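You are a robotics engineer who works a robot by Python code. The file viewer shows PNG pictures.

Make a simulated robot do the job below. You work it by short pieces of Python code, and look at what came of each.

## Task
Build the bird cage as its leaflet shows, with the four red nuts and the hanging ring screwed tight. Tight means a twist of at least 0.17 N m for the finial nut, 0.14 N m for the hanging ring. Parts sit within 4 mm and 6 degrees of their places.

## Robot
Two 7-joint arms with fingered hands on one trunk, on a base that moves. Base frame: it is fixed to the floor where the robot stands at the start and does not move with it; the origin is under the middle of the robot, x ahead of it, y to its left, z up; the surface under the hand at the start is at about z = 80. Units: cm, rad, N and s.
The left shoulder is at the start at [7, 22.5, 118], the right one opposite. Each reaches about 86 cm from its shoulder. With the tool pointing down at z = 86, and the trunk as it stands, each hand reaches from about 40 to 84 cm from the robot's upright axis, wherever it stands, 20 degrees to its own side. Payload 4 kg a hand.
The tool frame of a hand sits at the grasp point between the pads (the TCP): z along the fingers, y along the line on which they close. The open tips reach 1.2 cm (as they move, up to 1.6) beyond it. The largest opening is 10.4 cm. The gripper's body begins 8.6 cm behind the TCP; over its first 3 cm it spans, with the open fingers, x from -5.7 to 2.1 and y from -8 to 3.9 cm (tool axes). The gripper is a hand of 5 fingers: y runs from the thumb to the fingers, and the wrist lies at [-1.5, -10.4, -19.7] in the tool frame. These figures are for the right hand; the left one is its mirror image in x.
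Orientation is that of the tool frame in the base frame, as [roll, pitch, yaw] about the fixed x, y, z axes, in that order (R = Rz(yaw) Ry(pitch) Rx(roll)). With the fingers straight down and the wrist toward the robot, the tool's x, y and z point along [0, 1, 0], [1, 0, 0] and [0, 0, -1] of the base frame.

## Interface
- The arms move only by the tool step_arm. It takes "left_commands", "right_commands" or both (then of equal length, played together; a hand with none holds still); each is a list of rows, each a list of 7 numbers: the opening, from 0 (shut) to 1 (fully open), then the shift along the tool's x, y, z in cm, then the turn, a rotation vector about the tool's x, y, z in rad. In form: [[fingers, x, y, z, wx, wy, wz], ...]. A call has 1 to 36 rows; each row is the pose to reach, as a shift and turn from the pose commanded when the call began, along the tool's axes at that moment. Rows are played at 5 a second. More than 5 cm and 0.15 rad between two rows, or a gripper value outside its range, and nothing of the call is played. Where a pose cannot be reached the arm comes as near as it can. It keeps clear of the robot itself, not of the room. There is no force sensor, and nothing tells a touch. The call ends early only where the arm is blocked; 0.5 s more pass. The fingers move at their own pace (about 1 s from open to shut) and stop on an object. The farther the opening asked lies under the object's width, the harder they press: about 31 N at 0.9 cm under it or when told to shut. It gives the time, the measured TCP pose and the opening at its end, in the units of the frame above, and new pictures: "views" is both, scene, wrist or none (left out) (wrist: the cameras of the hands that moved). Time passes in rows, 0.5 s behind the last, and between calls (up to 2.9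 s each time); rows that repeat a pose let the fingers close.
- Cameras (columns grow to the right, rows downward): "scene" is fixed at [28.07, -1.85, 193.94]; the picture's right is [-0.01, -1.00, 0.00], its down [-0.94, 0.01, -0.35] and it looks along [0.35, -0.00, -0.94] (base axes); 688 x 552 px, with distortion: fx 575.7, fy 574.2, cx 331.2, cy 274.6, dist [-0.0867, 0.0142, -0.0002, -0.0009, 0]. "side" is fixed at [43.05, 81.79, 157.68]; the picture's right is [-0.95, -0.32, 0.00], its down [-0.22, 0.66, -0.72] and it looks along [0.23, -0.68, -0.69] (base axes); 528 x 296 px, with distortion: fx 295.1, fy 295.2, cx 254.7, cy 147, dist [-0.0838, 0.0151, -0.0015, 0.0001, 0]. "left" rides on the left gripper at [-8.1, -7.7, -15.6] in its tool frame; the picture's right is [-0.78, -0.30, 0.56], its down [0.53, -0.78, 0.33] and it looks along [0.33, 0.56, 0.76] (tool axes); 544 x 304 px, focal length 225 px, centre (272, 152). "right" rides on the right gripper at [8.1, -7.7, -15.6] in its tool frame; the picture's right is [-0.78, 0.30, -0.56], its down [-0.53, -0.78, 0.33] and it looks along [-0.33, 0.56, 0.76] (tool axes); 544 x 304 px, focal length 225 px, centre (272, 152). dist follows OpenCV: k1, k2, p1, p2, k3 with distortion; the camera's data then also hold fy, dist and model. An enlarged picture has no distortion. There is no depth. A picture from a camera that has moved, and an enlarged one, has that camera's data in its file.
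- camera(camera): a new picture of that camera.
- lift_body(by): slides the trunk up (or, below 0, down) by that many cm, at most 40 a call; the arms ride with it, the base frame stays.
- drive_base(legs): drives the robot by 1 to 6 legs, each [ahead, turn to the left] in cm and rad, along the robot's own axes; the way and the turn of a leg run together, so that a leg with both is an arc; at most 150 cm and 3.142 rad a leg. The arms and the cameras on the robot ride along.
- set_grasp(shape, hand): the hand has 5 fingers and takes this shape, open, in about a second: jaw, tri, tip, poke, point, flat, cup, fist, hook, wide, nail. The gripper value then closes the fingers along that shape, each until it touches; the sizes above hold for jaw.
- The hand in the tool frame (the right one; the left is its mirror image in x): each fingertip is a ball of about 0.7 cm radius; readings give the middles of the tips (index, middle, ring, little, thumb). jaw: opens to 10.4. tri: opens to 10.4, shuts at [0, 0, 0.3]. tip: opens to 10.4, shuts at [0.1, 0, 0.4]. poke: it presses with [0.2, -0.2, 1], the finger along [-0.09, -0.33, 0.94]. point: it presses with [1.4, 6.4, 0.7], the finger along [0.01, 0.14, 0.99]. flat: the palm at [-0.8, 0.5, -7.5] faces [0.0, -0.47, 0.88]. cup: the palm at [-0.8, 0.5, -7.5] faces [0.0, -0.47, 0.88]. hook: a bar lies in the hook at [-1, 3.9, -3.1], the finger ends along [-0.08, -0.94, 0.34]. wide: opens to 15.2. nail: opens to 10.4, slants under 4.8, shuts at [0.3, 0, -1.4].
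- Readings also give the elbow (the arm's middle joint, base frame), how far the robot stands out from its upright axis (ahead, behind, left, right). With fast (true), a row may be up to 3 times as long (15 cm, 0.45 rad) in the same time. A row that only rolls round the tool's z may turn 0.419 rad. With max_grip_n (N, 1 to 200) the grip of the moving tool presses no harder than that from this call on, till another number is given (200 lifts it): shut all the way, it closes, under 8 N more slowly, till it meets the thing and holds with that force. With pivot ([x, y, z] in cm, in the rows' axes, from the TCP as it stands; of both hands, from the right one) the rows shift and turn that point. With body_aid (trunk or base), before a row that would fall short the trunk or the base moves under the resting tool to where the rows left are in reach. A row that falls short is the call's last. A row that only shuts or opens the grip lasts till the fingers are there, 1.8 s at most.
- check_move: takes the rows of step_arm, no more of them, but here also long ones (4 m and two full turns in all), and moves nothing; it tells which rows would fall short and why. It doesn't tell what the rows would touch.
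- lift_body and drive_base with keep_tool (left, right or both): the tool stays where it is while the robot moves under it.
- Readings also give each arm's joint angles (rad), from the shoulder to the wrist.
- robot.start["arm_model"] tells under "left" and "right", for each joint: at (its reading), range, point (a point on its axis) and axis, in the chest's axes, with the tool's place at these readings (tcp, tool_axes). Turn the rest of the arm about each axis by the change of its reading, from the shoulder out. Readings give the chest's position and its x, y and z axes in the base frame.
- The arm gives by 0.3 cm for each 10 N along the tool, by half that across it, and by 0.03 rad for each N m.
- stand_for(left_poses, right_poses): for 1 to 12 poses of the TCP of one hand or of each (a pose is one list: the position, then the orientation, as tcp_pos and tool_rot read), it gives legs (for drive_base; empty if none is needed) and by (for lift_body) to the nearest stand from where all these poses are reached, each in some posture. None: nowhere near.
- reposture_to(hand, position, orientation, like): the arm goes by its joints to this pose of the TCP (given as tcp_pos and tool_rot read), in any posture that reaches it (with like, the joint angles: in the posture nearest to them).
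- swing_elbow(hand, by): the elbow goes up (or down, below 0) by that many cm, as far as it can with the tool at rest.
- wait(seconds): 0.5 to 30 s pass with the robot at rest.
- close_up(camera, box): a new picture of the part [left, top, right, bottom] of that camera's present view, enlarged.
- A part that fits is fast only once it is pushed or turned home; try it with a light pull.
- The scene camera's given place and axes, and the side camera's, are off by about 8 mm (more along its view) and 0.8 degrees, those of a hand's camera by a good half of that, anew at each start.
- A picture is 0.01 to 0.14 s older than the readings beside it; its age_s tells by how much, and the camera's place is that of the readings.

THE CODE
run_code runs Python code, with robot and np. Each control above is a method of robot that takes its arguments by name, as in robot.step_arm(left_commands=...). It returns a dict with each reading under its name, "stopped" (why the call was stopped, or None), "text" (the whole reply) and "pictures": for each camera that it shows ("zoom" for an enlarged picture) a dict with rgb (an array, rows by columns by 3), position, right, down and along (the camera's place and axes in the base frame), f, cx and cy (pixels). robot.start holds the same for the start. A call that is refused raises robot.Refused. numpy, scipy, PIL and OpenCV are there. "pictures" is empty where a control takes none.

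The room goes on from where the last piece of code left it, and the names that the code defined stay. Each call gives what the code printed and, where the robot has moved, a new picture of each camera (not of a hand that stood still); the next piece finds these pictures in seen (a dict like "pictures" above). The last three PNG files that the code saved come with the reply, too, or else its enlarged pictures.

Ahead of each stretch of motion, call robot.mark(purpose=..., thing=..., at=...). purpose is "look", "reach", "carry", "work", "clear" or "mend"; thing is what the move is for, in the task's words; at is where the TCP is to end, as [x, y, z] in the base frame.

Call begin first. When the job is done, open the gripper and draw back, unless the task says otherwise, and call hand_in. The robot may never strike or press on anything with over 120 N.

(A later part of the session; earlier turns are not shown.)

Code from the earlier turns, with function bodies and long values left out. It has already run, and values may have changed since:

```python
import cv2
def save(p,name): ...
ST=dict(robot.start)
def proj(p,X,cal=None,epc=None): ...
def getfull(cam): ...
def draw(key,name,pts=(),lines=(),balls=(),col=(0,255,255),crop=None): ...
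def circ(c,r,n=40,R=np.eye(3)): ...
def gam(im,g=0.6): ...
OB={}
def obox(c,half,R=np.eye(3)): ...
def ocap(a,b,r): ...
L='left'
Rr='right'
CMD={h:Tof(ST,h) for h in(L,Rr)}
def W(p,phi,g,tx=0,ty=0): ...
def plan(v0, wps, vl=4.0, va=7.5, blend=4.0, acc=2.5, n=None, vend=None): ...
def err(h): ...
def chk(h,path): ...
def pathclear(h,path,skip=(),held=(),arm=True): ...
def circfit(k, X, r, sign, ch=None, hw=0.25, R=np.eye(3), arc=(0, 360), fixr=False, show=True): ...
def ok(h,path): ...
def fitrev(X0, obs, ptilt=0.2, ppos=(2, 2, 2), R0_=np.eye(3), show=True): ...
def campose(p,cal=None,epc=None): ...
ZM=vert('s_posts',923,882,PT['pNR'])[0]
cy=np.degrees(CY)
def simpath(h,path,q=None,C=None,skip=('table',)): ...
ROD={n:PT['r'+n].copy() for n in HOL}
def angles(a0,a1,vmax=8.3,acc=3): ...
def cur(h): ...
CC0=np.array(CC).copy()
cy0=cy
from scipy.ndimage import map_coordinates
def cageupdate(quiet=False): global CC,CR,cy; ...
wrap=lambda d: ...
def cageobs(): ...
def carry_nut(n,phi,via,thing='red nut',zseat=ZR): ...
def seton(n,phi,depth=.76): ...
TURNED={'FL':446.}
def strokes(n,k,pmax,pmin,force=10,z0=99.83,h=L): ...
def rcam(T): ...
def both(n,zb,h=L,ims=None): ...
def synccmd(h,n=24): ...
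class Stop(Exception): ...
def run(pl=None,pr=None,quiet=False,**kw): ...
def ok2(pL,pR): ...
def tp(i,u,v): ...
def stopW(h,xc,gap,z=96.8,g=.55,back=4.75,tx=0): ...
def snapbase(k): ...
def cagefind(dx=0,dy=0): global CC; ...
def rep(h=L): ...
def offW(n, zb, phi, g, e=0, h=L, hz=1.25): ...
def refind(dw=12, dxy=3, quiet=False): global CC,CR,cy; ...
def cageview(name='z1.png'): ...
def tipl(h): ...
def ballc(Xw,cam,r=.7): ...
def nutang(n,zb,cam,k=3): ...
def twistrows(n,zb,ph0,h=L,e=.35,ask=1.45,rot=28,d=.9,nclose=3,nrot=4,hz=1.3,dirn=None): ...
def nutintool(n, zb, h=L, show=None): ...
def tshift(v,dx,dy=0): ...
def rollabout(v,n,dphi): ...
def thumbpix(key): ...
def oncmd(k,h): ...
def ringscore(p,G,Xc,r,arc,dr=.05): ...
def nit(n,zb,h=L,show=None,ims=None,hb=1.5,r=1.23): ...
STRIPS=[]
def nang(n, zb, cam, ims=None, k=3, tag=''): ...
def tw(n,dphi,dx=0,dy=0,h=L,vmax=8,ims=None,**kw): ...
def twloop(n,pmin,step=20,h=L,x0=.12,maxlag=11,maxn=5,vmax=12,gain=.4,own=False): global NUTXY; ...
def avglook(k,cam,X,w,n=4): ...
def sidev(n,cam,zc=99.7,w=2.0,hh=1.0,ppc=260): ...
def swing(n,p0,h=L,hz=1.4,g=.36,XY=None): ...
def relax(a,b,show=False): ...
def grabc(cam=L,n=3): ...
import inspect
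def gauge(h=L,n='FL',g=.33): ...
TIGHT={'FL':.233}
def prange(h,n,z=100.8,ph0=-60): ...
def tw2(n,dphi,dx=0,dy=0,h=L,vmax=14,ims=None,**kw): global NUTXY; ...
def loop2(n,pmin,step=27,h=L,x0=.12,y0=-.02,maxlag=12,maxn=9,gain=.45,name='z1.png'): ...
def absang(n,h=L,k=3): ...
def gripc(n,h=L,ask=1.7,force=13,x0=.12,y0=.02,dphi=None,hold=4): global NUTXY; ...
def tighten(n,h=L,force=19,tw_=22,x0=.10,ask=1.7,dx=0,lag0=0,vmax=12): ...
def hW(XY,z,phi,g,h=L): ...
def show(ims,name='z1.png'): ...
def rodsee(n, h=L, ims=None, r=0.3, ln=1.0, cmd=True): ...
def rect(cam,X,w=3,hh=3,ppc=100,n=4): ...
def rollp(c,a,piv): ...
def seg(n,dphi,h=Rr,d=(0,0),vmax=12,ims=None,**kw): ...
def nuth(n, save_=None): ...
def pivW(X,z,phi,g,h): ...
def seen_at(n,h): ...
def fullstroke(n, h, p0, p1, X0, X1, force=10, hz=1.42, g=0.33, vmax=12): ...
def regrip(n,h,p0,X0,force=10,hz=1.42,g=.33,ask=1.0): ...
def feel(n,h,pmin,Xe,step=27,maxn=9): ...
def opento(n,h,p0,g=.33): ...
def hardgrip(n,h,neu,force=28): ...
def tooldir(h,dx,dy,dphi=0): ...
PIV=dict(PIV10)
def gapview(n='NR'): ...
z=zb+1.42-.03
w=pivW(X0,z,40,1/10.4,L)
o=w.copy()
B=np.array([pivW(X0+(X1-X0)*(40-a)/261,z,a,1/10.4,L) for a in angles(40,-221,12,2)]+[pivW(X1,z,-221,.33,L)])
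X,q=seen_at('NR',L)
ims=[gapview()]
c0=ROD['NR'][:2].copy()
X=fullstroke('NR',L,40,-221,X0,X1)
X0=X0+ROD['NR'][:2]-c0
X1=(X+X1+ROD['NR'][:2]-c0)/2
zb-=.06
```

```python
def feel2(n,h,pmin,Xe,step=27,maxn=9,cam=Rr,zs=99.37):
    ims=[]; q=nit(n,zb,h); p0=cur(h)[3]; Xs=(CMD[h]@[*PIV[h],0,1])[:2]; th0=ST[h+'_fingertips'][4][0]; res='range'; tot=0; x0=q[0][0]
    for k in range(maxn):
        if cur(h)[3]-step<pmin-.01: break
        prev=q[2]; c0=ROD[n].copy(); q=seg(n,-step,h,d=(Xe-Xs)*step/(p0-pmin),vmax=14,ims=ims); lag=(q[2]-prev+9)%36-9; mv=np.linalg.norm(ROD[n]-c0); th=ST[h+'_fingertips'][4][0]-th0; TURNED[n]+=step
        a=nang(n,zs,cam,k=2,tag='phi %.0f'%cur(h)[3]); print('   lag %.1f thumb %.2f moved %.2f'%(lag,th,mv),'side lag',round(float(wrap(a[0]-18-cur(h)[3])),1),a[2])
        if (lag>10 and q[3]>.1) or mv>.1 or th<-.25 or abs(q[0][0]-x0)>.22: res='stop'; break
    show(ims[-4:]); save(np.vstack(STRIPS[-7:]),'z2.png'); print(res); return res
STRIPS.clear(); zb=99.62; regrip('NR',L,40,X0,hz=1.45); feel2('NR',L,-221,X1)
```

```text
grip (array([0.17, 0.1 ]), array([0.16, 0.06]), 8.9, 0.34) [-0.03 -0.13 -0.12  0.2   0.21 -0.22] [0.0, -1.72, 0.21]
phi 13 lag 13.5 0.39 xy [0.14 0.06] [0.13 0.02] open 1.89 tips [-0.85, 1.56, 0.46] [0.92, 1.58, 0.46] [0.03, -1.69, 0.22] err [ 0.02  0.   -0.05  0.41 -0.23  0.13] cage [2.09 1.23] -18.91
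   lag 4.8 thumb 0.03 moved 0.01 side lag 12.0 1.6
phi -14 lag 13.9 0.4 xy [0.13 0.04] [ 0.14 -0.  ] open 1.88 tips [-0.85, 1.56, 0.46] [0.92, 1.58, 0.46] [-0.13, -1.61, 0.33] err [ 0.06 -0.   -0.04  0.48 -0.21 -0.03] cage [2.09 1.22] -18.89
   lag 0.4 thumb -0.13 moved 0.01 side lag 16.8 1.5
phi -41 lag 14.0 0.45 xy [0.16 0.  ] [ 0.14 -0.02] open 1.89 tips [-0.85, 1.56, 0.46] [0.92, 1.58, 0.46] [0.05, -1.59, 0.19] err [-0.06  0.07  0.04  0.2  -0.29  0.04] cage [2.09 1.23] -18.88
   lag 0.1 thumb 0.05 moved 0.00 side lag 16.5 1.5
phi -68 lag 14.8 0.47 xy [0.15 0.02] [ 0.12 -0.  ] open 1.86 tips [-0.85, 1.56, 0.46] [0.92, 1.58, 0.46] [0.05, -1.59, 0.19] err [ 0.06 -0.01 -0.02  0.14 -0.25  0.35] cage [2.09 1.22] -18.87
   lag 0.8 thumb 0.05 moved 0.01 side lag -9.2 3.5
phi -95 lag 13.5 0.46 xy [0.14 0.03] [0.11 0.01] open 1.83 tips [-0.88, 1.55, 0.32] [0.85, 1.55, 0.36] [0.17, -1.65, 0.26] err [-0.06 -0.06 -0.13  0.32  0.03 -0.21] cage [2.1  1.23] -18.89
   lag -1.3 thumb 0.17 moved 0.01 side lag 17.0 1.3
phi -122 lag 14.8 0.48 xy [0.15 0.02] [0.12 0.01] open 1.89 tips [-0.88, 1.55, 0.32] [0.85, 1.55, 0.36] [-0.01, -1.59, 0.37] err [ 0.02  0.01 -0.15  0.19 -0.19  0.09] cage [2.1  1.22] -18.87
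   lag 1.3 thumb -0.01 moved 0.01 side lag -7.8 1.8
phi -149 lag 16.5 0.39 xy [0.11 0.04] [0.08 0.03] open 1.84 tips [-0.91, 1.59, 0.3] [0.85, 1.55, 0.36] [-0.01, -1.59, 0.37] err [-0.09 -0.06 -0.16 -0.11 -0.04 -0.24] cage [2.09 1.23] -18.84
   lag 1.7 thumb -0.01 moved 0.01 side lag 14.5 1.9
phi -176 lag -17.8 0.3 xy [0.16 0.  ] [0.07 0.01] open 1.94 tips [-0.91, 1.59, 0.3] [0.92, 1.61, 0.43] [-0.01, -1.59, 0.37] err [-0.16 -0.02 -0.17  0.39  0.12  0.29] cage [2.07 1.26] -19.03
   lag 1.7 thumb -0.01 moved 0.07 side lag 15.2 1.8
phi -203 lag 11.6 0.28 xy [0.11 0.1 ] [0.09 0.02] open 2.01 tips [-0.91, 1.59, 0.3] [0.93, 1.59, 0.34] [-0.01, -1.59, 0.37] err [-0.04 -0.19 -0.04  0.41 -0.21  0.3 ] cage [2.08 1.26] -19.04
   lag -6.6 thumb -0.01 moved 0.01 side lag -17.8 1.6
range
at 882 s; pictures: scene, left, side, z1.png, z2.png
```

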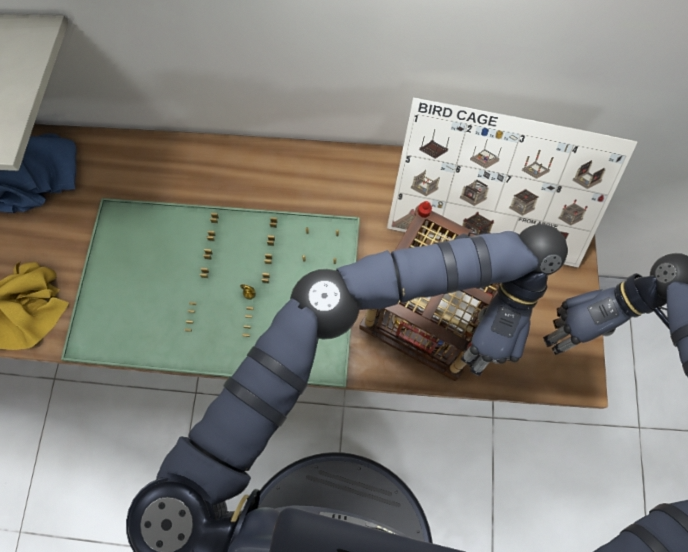

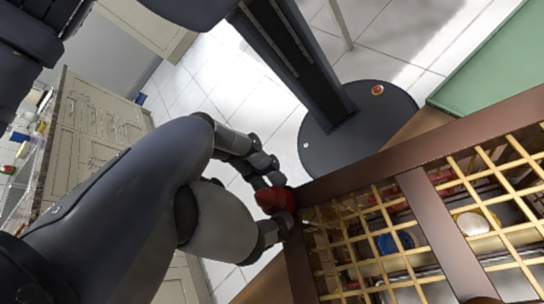

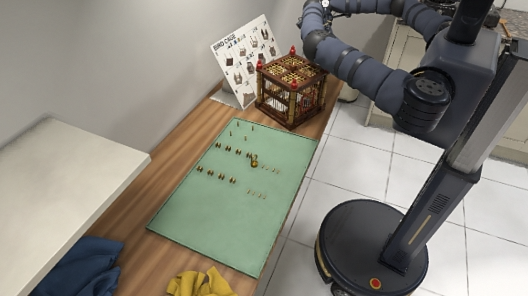

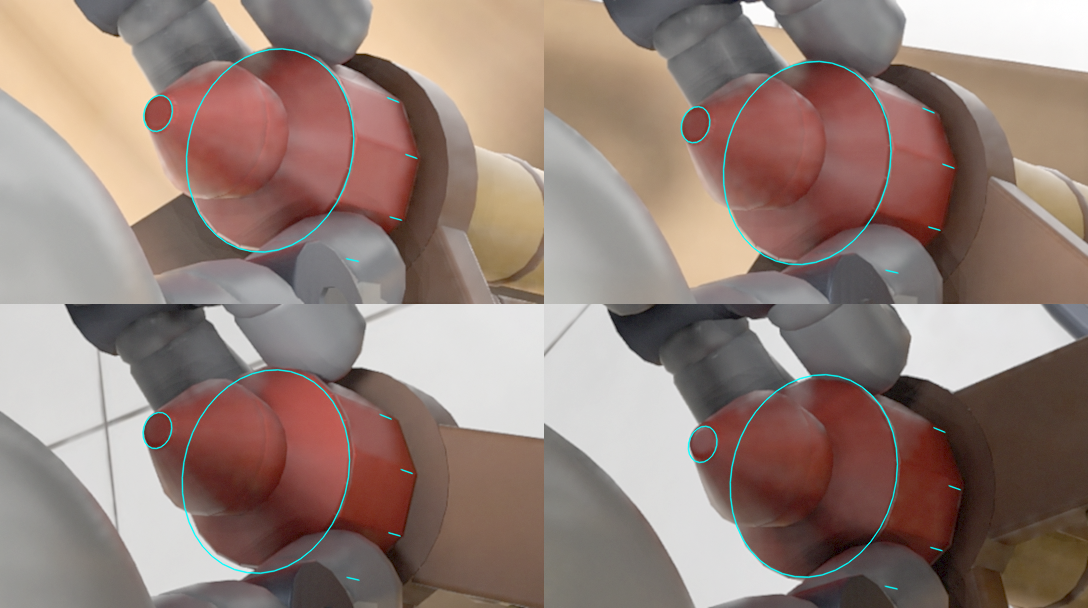

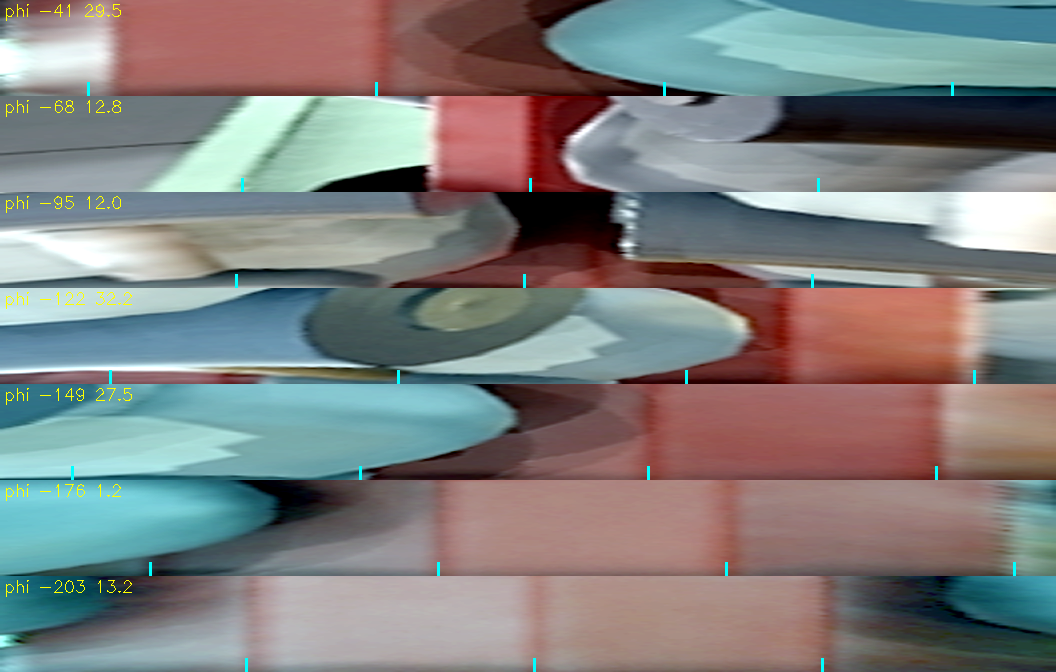

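```python
opento('NR',L,5); q=hardgrip('NR',L,np.array([.13,.22])); PIV10=dict(PIV); PIV[L]=(.15,.28); STRIPS.clear(); ims=[gapview()]; print(nang('NR',99.37,Rr,k=2))
if abs(q[0][0]-.13)<.2:
    prev=q[2]; q=seg('NR',-27,L,vmax=14,ims=ims); print('lag',(q[2]-prev+6)%36-6,nang('NR',99.37,Rr,k=2))
show(ims); save(np.vstack(STRIPS[-7:]),'z2.png')
```

```text
free (array([ 0.18, -0.07]), array([ 0.13, -0.1 ]), -12.2, 0.43) (-12.2, 5.3, 0.43)
gripped (array([0.21, 0.23]), array([0.2 , 0.19]), -16.8, 0.3) 1.98 [-0.95, 1.49, 0.29] [1.0, 1.76, 0.34] [-0.12, -1.29, 0.23] [ 0.12  0.04 -0.05  0.48 -0.28 -0.18] cage [2.08 1.27] -19.05
right right axis [ 1.  -0.1  0. ] elev 20.4
(np.float64(12.25), np.float64(6.8), np.float64(1.8), np.float64(0.06))
phi -22 lag -13.1 0.27 xy [0.2  0.22] [0.18 0.19] open 1.91 tips [-0.95, 1.49, 0.29] [0.82, 1.64, 0.44] [-0.12, -1.29, 0.23] err [ 0.16  0.09 -0.06  0.35 -0.36  0.07] cage [2.08 1.27] -19.06
lag 3.700000000000001 (np.float64(27.0), np.float64(21.6), np.float64(2.0), np.float64(-0.07))
at 890 s; pictures: scene, left, side, z1.png, z2.png
```

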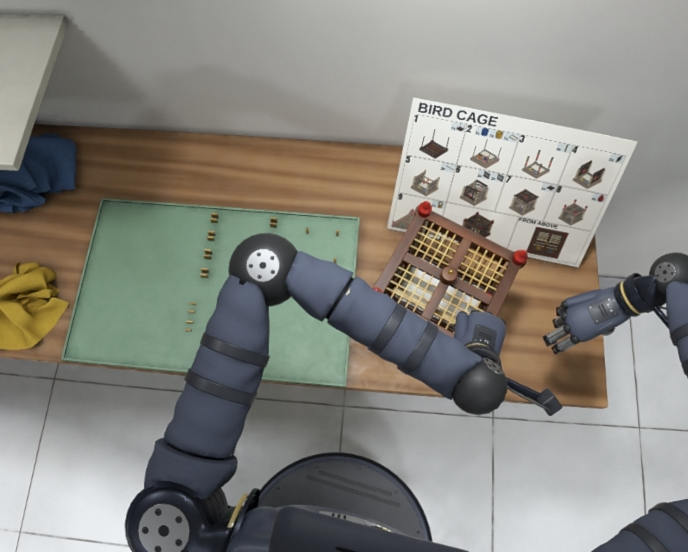

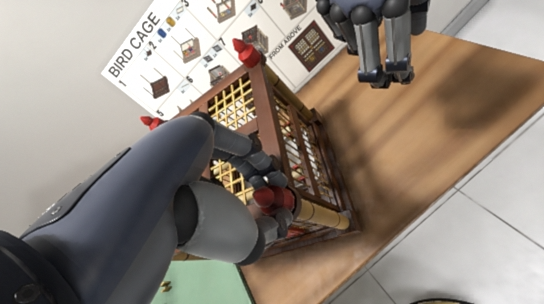

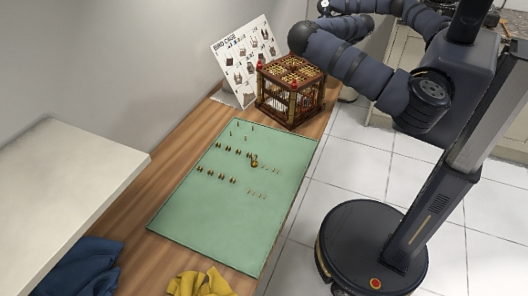

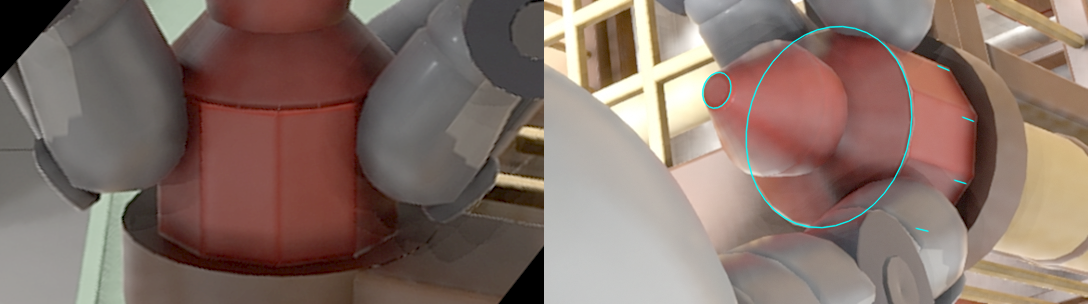

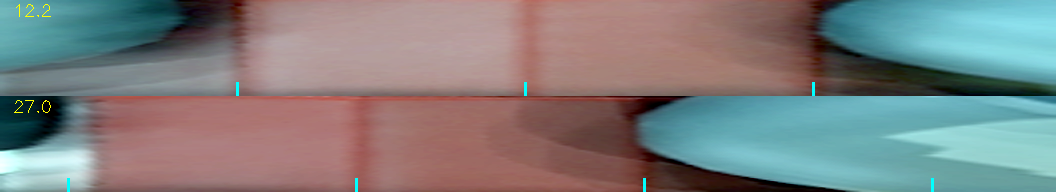

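```python
ims=[]
for k in range(4):
    prev=q[2]; c0=ROD['NR'].copy(); q=seg('NR',-25,L,d=(.05,.03) if k==0 else (0,0),vmax=14,ims=ims); lag=(q[2]-prev+6)%36-6; print('lag',lag,nang('NR',99.37,Rr,k=2))
    if lag>13 or np.linalg.norm(ROD['NR']-c0)>.1 or abs(q[0][0]-.15)>.25 or ST['left_fingertips'][4][0]<-.45: break
show(ims); save(np.vstack(STRIPS[-7:]),'z2.png')
```

```text
phi -47 lag -8.9 0.25 xy [0.22 0.2 ] [0.2  0.16] open 1.88 tips [-0.95, 1.49, 0.29] [1.06, 1.58, 0.28] [-0.19, -1.26, 0.17] err [-0.02 -0.15 -0.12  0.22 -0.11  0.14] cage [2.08 1.27] -19.06
lag 4.199999999999999 (np.float64(11.0), np.float64(5.6), np.float64(1.6), np.float64(-0.11))
phi -72 lag 7.4 0.19 xy [0.22 0.27] [0.21 0.23] open 1.75 tips [-0.96, 1.45, 0.26] [1.06, 1.58, 0.28] [-0.43, -1.28, 0.15] err [-0.05  0.   -0.28 -0.07 -0.45  0.73] cage [2.08 1.27] -19.06
lag 16.3 (np.float64(4.25), np.float64(34.8), np.float64(1.1), np.float64(-0.06))
at 893 s; pictures: scene, left, side, z1.png, z2.png
```

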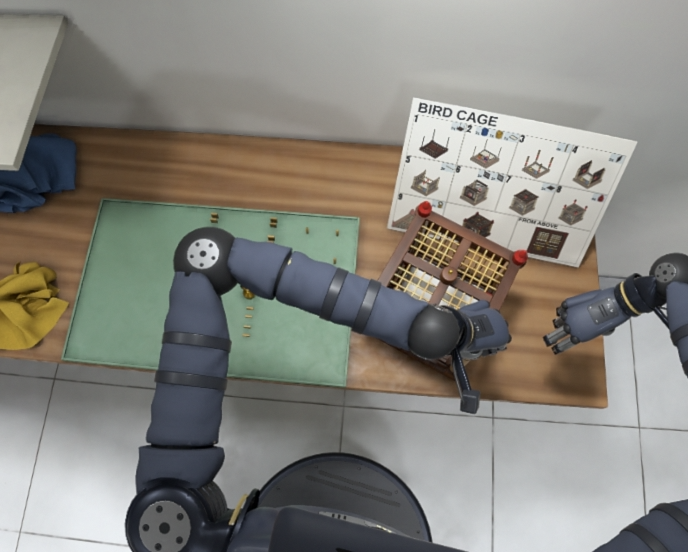

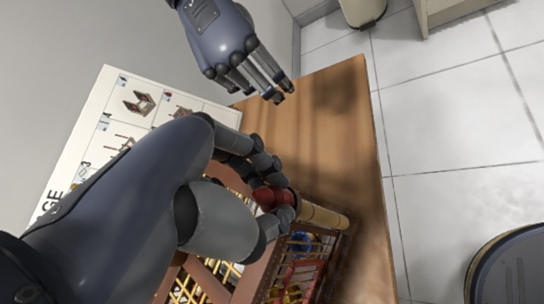

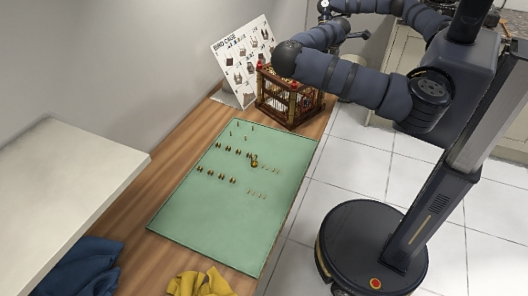

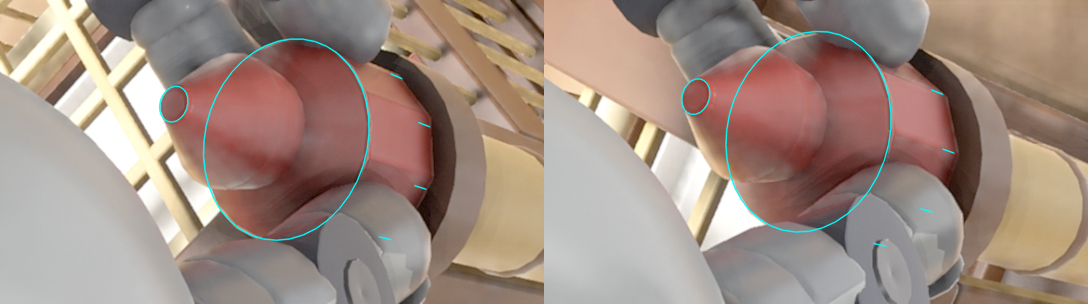

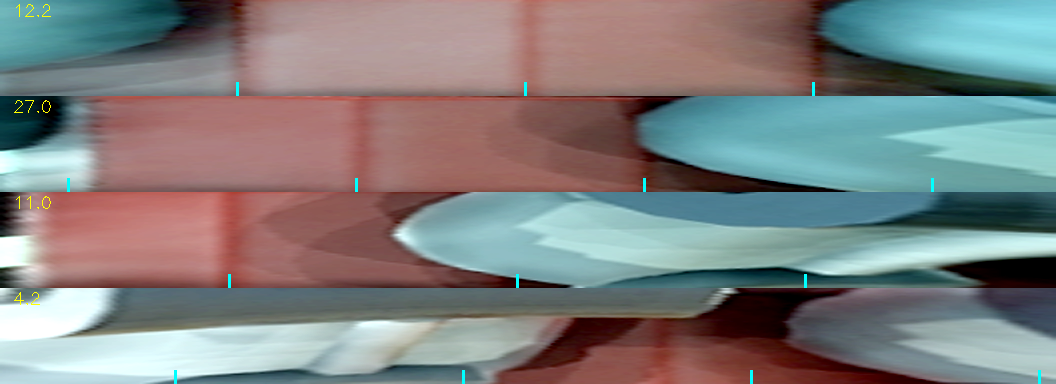

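```python
ims=[]; prev=q[2]; q=seg('NR',-14,L,vmax=14,ims=ims); print('lag',(q[2]-prev+6)%36-6)
r=gauge(L,'NR',.33); print('err free',err(L).round(2),absang('NR',L),nit('NR',zb,L,ims=ims),'cage',(CC-CC0)[:2].round(2),round(cy-cy0,2)); show(ims)
```

```text
phi -86 lag -9.1 0.17 xy [0.22 0.53] [0.3 0.5] open 1.8 tips [-0.92, 1.24, 0.28] [0.91, 1.77, 0.36] [-0.3, -1.27, 0.17] err [-0.   -0.1  -0.12  0.04 -0.23  0.41] cage [2.1  1.28] -19.12
lag 19.5
gauge: rot [0.202 0.325 0.183] shift [0.047 0.104 0.287] res 1.04 => twist 0.106 Nm, side 8 N
err free [ 0.11 -0.06  0.03 -0.02 -0.23  0.24] (12.5, 11.1, 0.39) (array([0.19, 0.11]), array([0.15, 0.07]), 12.5, 0.4) cage [2.15 1.26] -19.09
at 896 s; pictures: scene, left, side, z1.png
```

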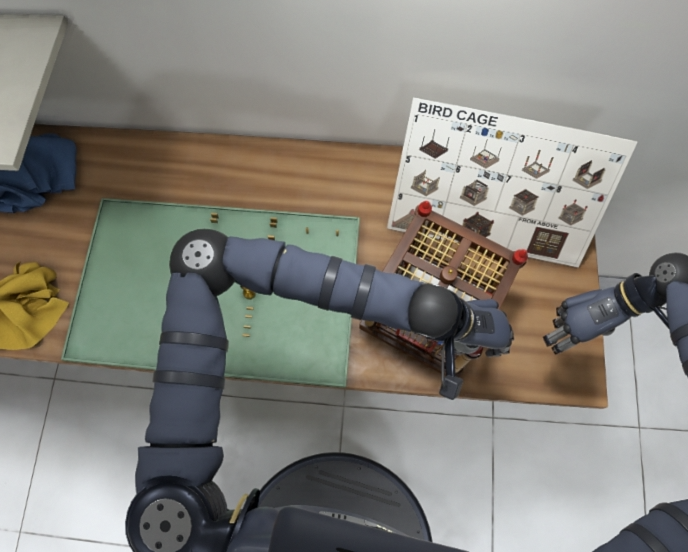

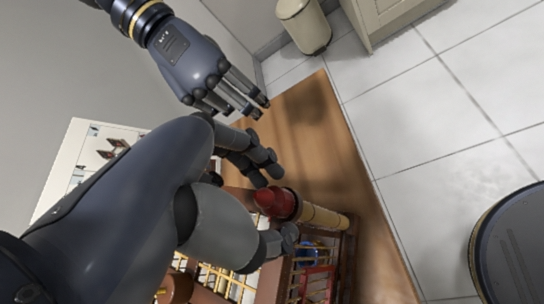

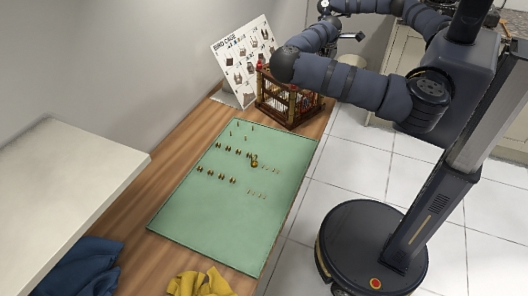

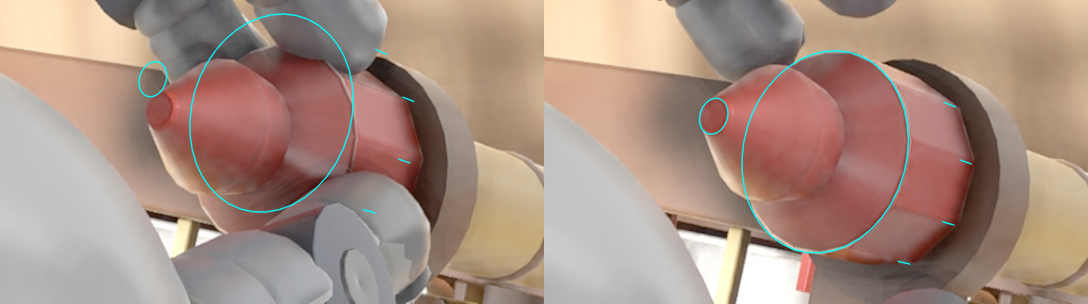

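```python
opento('NR',L,-58); q=hardgrip('NR',L,np.array([.15,.22])); ims=[]; prev=q[2]
if abs(q[0][0]-.15)<.2:
    q=seg('NR',-30,L,d=tooldir(L,.04,0,-15),vmax=14,ims=ims); print('lag',(q[2]-prev+6)%36-6)
    r=gauge(L,'NR',.33); print('err free',err(L).round(2),absang('NR',L),nit('NR',zb,L,ims=ims),'cage',(CC-CC0)[:2].round(2),round(cy-cy0,2)); show(ims)
```

```text
free (array([0.18, 0.22]), array([0.15, 0.18]), -16.3, 0.44) (-16.2, 10.4, 0.44)
gripped (array([0.32, 0.25]), array([0.29, 0.23]), -13.5, 0.42) 1.78 [-0.87, 1.43, 0.28] [0.97, 1.82, 0.29] [-0.04, -1.33, 0.26] [-0.17 -0.08 -0.34 -0.14  0.05 -0.2 ] cage [2.15 1.27] -19.09
phi -88 lag -5.6 0.23 xy [0.07 0.54] [0.09 0.53] open 1.64 tips [-0.85, 1.51, 0.41] [0.98, 1.6, 0.27] [-0.72, -1.14, 0.24] err [ 0.05 -0.15 -0.15 -0.02 -0.23  0.75] cage [2.15 1.27] -19.13
lag 7.9
gauge: rot [0.095 0.266 0.502] shift [ 0.092 -0.012  0.093] res 0.82 => twist 0.292 Nm, side 6 N
err free [ 0.09 -0.12 -0.06  0.04 -0.11  0.23] (13.6, 10.2, 0.41) (array([0.12, 0.12]), array([0.08, 0.09]), 13.7, 0.41) cage [2.16 1.27] -19.13
at 902 s; pictures: scene, side, z1.png
```

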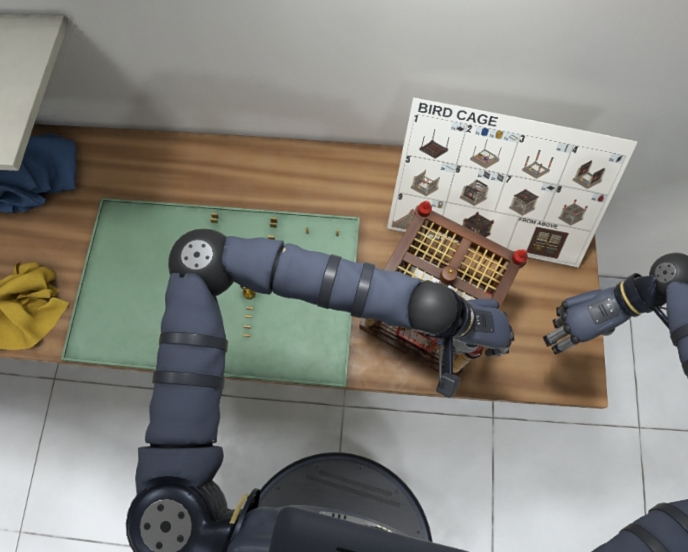

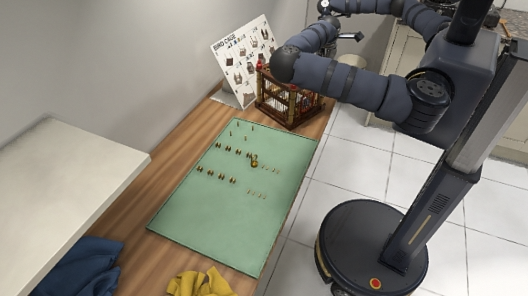

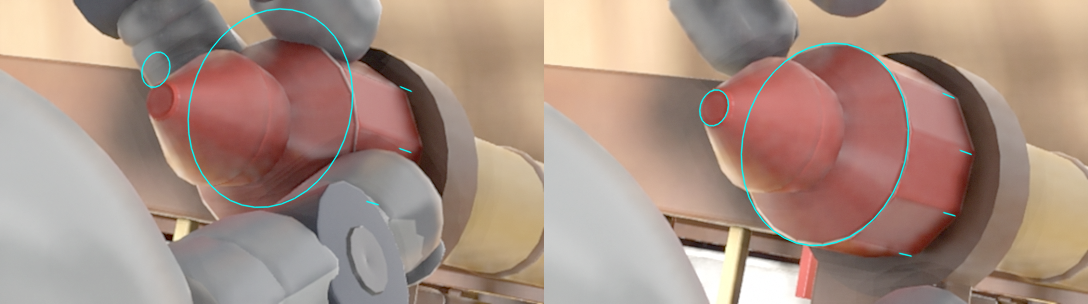

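```python
TIGHT['NR']=.29; PIV=dict(PIV10); print(OB['ring'])
Xr=np.array([66,15.3,83]); a=avglook('r0','scene',Xr,14,6); b=avglook('r1','side',Xr,14,6)
save(np.hstack([gam(a['rgb'],.7),cv2.resize(gam(b['rgb'],.7),(985,552))]),'z1.png')
save(np.hstack([rect('side',Xr+[0,0,.4],3,4,n=8),rect('scene',Xr+[0,0,.4],3,4,n=8)]),'z2.png')
```

```text
('c', array([66. , 15.3, 81. ]), array([66. , 15.3, 85. ]), 1.6)
Traceback (most recent call last):
  File "code348", line 3, in <module>
    save(np.hstack([gam(a['rgb'],.7),cv2.resize(gam(b['rgb'],.7),(985,552))]),'z1.png')
         ~~~~~~~~~^^^^^^^^^^^^^^^^^^^^^^^^^^^^^^^^^^^^^^^^^^^^^^^^^^^^^^^^^^^
ValueError: all the input array dimensions except for the concatenation axis must match exactly, but along dimension 0, the array at index 0 has size 548 and the array at index 1 has size 552
at 902 s; pictures: 5174_zoom.png, 5175_zoom.png, 5176_zoom.png
```

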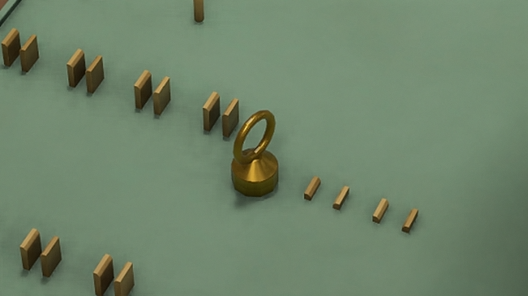

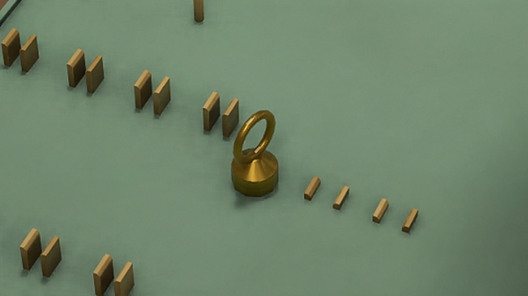

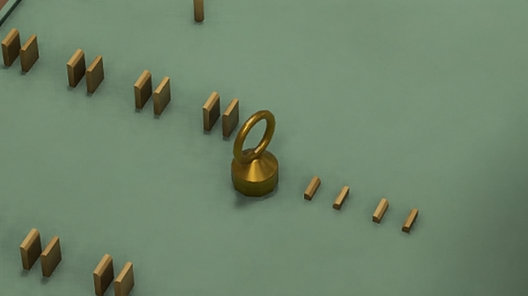

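```python
save(np.hstack([rect('side',Xr+[0,0,.4],3,4,n=8),rect('scene',Xr+[0,0,.4],3,4,n=8)]),'z2.png'); save(gam(a['rgb'],.7),'z1.png'); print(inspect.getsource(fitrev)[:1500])
```

```text
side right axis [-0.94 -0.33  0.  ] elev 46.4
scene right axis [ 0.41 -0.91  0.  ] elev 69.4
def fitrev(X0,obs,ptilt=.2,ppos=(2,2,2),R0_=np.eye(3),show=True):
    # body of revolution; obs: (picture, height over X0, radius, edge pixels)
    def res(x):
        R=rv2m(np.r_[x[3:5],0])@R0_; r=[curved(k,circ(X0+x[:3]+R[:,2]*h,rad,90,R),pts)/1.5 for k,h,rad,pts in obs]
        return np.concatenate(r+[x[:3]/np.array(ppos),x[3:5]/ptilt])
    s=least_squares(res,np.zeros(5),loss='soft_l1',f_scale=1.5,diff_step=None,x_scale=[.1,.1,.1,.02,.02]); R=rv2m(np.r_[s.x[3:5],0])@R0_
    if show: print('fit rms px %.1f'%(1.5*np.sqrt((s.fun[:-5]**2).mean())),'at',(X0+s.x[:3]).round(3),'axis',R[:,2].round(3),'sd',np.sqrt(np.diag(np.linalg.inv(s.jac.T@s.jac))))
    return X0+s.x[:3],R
at 902 s; pictures: z2.png, z1.png
```

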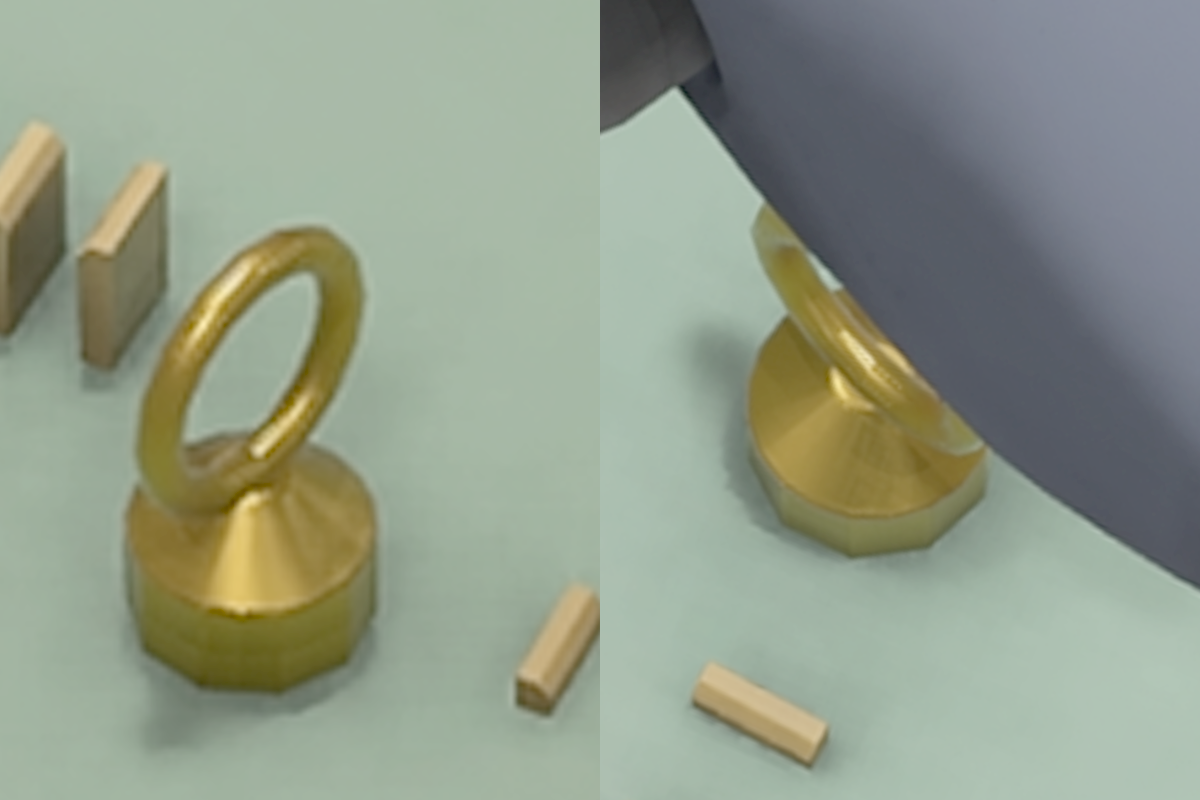

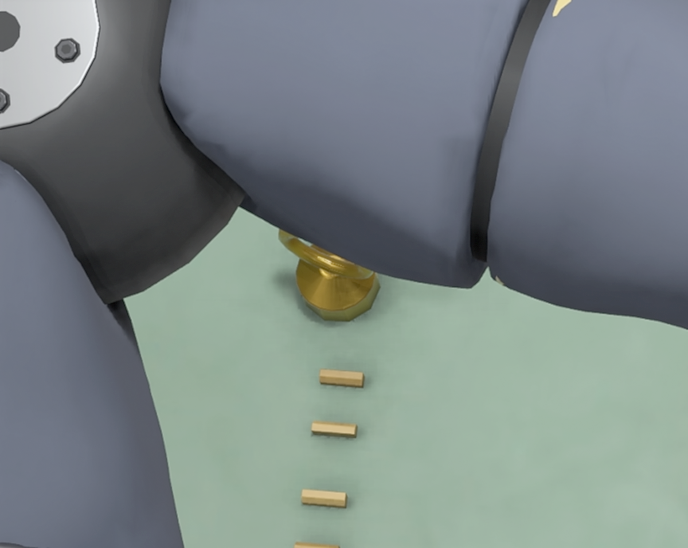

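```python
def rectray(cam,X,du,dv):
    p=getfull(cam); o=campose(p)[1]; d=(X-o)/np.linalg.norm(X-o); s=np.cross(d,[0,0,1]); s/=np.linalg.norm(s); u=np.cross(s,d); q=X+du*s+dv*u; return o,(q-o)/np.linalg.norm(q-o)
Xq=Xr+[0,0,.4]; on=lambda od,z:od[0]+od[1]*(z-od[0][2])/od[1][2]
a1=on(rectray('side',Xq,-.47,-2.03),ZM); a2=on(rectray('scene',Xq,-.32,-.40),ZM); print(a1,a2); RING=(a1+a2)/2
cageobs(); OB['ring']=ocap([*RING[:2],81.5],[*RING[:2],84.4],1.6); OB['stopT']=obox(np.r_[RING[:2]+[2.55,-3.25],ZM+.85],[.25,.75,.85],np.eye(3)); OB['stopS']=obox(np.r_[RING[:2]+[-3.1,0],ZM+.18],[.2,.75,.18],np.eye(3))
PIV[L]=(.03,-.08); c=cur(L); t=pivW(RING,ZM+1.12+5.6,-102,.46,L)
pL=plan(c,[c+[0,0,5.5,0,0,0,.06],W([60,-7,108],-95,.44),W([66,12,99],-102,.46),t],blend=[2.5,7,5],vl=3.6,va=7.5)
pathclear(L,pL[3:],skip=[]); print(simpath(L,pL),ok(L,pL))
dn=np.array([pivW(RING,ZM+1.12+dz,-102,g,L) for dz,g in((4,.46),(3,.46),(2,.46),(1,.42),(0,.35))]); pathclear(L,dn,skip=['table','ring'],arm=False); print(chk(L,np.vstack([pL,dn]))[:100])
```

```text
[66.305 15.877 80.879] [66.334 15.807 80.879]
rows 16 hand (1.9, 'ring', 57, 15) arm (18.2, 'shelf', 2, 15) held (99,)
(array([ 1.052,  1.212, -1.223,  1.598,  2.011, -1.189, -1.277]), (np.float64(0.63), 4, 5), np.float64(0.0), np.float64(0.12)) True
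rows 5 hand (2.1, 'stopS', 32, 4) arm (99,) held (99,)
every row is in reach
left fingertips at the last pose, as now bent (base frame): [[65.0, 13.6, 81.7
at 902 s; pictures: scene, side
```

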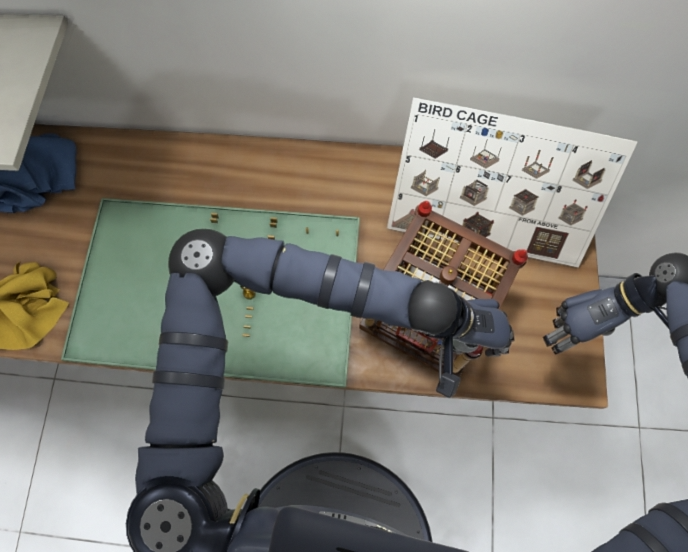

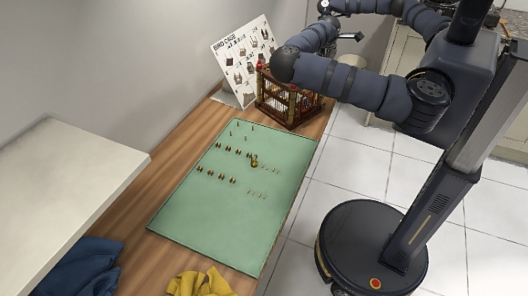

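```python
robot.mark(purpose='reach',thing='hanging ring on the mat',at=[float(x) for x in (t[:3]-[0,0,5.6]).round(1)])
run(pL,max_grip_n=10); cageupdate()
def rit(XY,zb,h=L,ims=None,hb=1.13,r=1.23,srch=.7):
    X=np.array([*XY[:2],zb]); avglook('nt',h,X+[0,0,1.8],6.6,2); p=oncmd('nt',h); o=campose(p)[1]; a0=np.degrees(np.arctan2(*(o-X)[[1,0]]))
    G=cv2.GaussianBlur(np.log(p['rgb'].astype('f4').sum(2)+30),(0,0),1.0); g=np.arange(-srch,srch+.01,.03); C=np.c_[np.stack(np.meshgrid(g,g),-1).reshape(-1,2),np.zeros(len(g)**2)]+X
    sc=ringscore(p,G,C+[0,0,hb],r-.015,(a0-80,a0+80))+ringscore(p,G,C,r-.015,(a0-55,a0+50)); Xc=C[sc.argmax()]+[0,0,hb]
    Xc,_,_=circfit('nt',Xc,r,0,hw=.08,arc=(a0-70,a0+70),fixr=True,show=False); Xb=Xc-[0,0,hb]
    im=cv2.GaussianBlur(p['rgb'].astype('f4'),(0,0),1.0); q=np.radians(np.arange(-20,201,5.)); best=(-9,)
    Y=np.log(im[...,0]+im[...,1]+20)-np.log(2*im[...,2]+20); E=np.hypot(*np.gradient(G)); S=lambda I,uv:map_coordinates(I,[uv[...,1]-.5,uv[...,0]-.5],order=1,mode='nearest')
    def lsc(a,dx=0,dy=0):
        d=np.array([np.cos(np.radians(a)),np.sin(np.radians(a)),0]); Pw=Xb+[dx,dy,3.38]+1.39*(np.cos(q)[:,None]*d+np.sin(q)[:,None]*[0,0,1]); uv=proj(p,Pw); tg=np.gradient(uv,axis=0); nr=tg[:,::-1]*[1,-1]/np.linalg.norm(tg,axis=1)[:,None]; w=.22*p['f']/np.linalg.norm(Xc+[0,0,2.5]-o)
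        return np.mean(np.minimum(S(Y,uv),.9)-.25*(np.minimum(S(Y,uv+nr*w*1.6),.9)+np.minimum(S(Y,uv-nr*w*1.6),.9))+3*np.minimum(S(E,uv+nr*w),.08)+3*np.minimum(S(E,uv-nr*w),.08)),Pw
    A=np.arange(0,180,2.); a=A[np.argmax([lsc(a)[0] for a in A])]; x=np.array([a,0,0.])
    for st in((2,.06),(1,.03),(.5,.015)): x=max([x+[i*st[0],j*st[1],k*st[1]] for i in range(-2,3) for j in range(-2,3) for k in range(-2,3)],key=lambda x:lsc(*x)[0])
    if ims is not None: p['rgb']=gam(p['rgb'],.6); ims.append(draw('nt',None,lines=[circ(Xc,r,40),circ(Xb,r,40)[:0] if 0 else circ(Xb,r,40),lsc(*x)[1]]))
    Ti=np.linalg.inv(CMD[h]); return (Ti@[*Xc,1])[:2].round(2),(Ti[:2,:2]@x[1:]).round(2),round(float(x[0]),1)
ims=[]; print(rit(RING,ZM,L,ims)); ims.append(rect(L,RING+[0,0,2],3.6,2)); show(ims)
```

```text
left t=906.0 tcp [  66.31   15.72   87.65 -101.86    0.38    0.  ] err [ 0.04 -0.05  0.05  0.37 -0.08  0.14] open 4.62 elbow [45.06, 43.22, 113.98] q [1.292, 1.23, -1.52, 1.606, 2.098, -1.119, -1.307] chest z 117.55
cage step [-0.02  0.01 -0.  ] total [2.14 1.28] -19.13 score 24.7
(array([ 0.01, -0.03]), array([ 0.01, -0.03]), 69.0)
left right axis [-0.78 -0.62  0.  ] elev 62.1
at 906 s; pictures: scene, left, side, z1.png
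```

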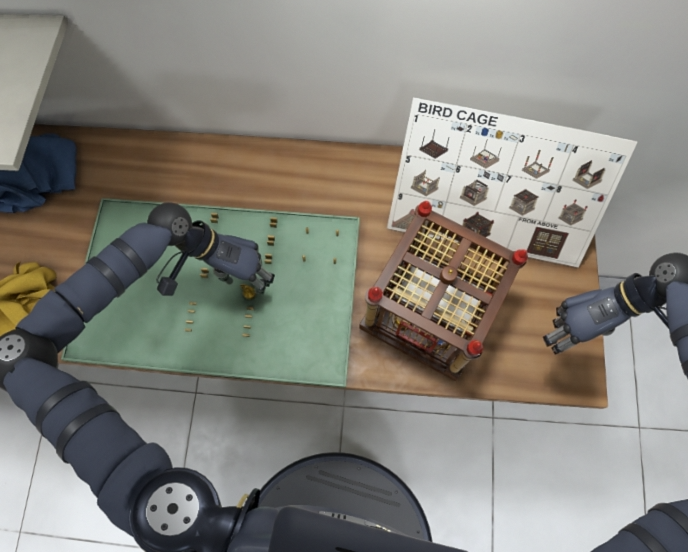

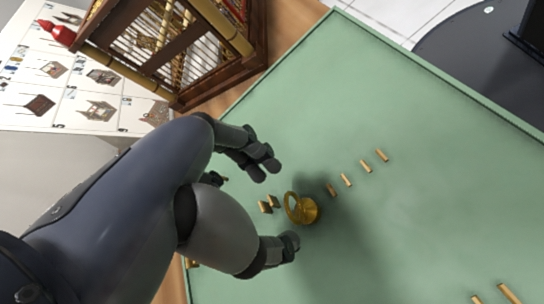

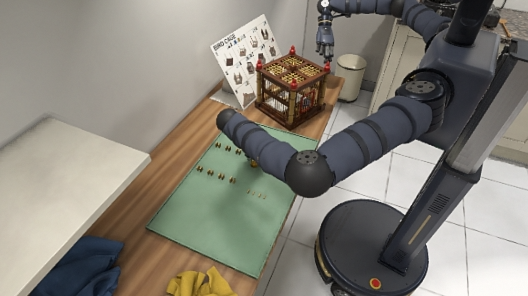

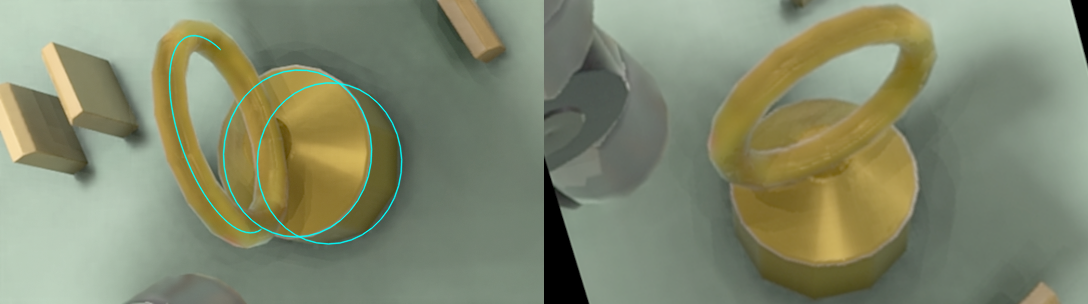

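```python
c=cur(L); t=tshift(c,.01-.14,-.03-.05); t[2]=ZM+1.14; t[6]=.37
pL=plan(c,[t+[0,0,3.5,0,0,0,.09],t+[0,0,1.2,0,0,0,.06],t],vl=1.6,blend=1); run(pL); ims=[]; print(rit(RING,ZM,L,ims),ST['left_fingertips']); ims.append(rect('side',RING+[0,0,1.6],4.5,2.5,n=6)); show(ims)
```

```text
left t=907.4 tcp [  66.23   15.96   82.08 -101.97    0.38    0.  ] err [ 0.07  0.08  0.06  0.37 -0.08  0.03] open 3.83 elbow [45.43, 42.2, 112.29] q [1.175, 1.189, -1.531, 1.539, 2.1, -1.03, -1.401] chest z 117.55
(array([0.18, 0.06]), array([-0.07, -0.05]), 70.5) [[-0.82, 2.64, 0.42], [0.93, 2.57, 0.38], [2.45, -0.7, -5.47], [3.63, -0.97, -6.21], [0.07, -2.65, 0.27]]
side right axis [-0.94 -0.33  0.  ] elev 47.0
at 907 s; pictures: scene, left, side, z1.png
```

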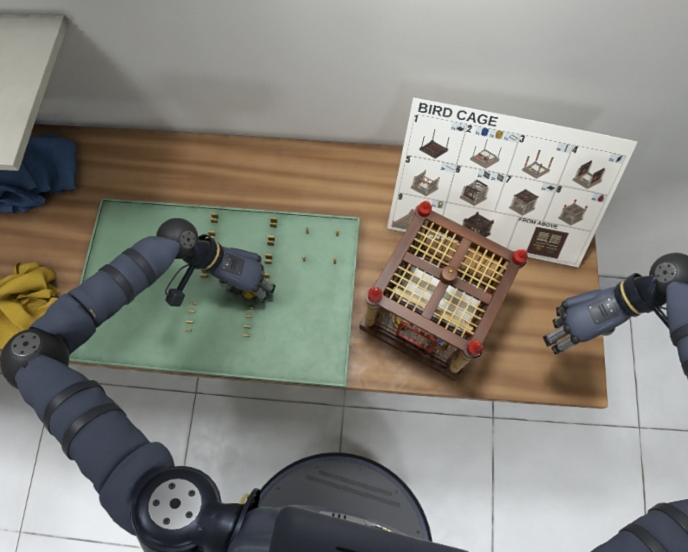

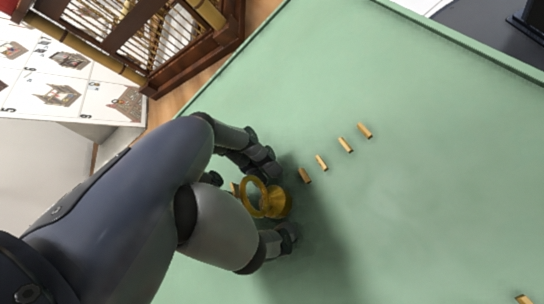

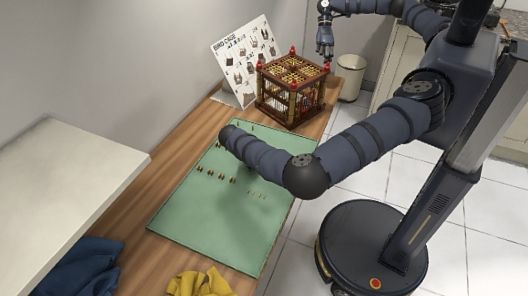

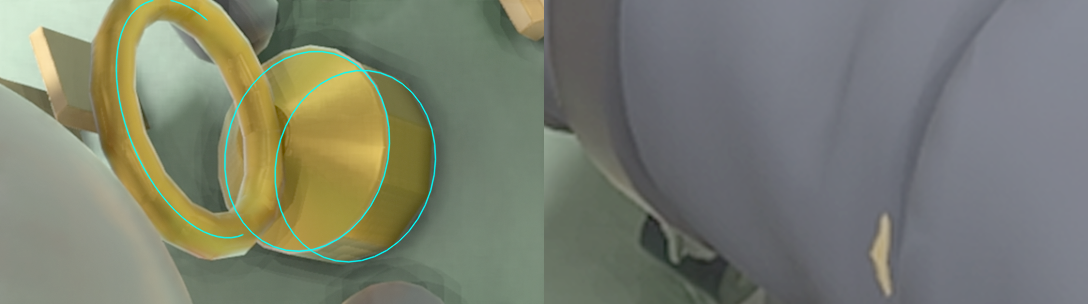

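```python
w=cur(L); w[2]-=.05; w[6]=1.0/10.4; run([w,w,w],max_grip_n=10); ims=[]; print(rit(RING,ZM,L,ims,r=1.26),ST['left_fingertips']); ims.append(rect(L,RING+[0,0,1.8],4.3,2.4)); show(ims)
```

```text
left t=909.0 tcp [  66.23   15.95   82.13 -101.86    0.38    0.11] err [ 0.07  0.07  0.16  0.35 -0.19  0.14] open 1.79 elbow [45.66, 42.22, 111.97] q [1.175, 1.187, -1.531, 1.539, 2.098, -1.028, -1.4] chest z 117.55
(array([0.22, 0.06]), array([-0.02, -0.07]), 74.5) [[-0.78, 1.46, 0.31], [0.85, 1.73, 0.36], [2.37, -0.7, -6.23], [3.63, -0.67, -6.72], [0.0, -1.58, 0.28]]
left right axis [-0.78 -0.62  0.  ] elev 53.1
at 909 s; pictures: scene, left, side, z1.png
```

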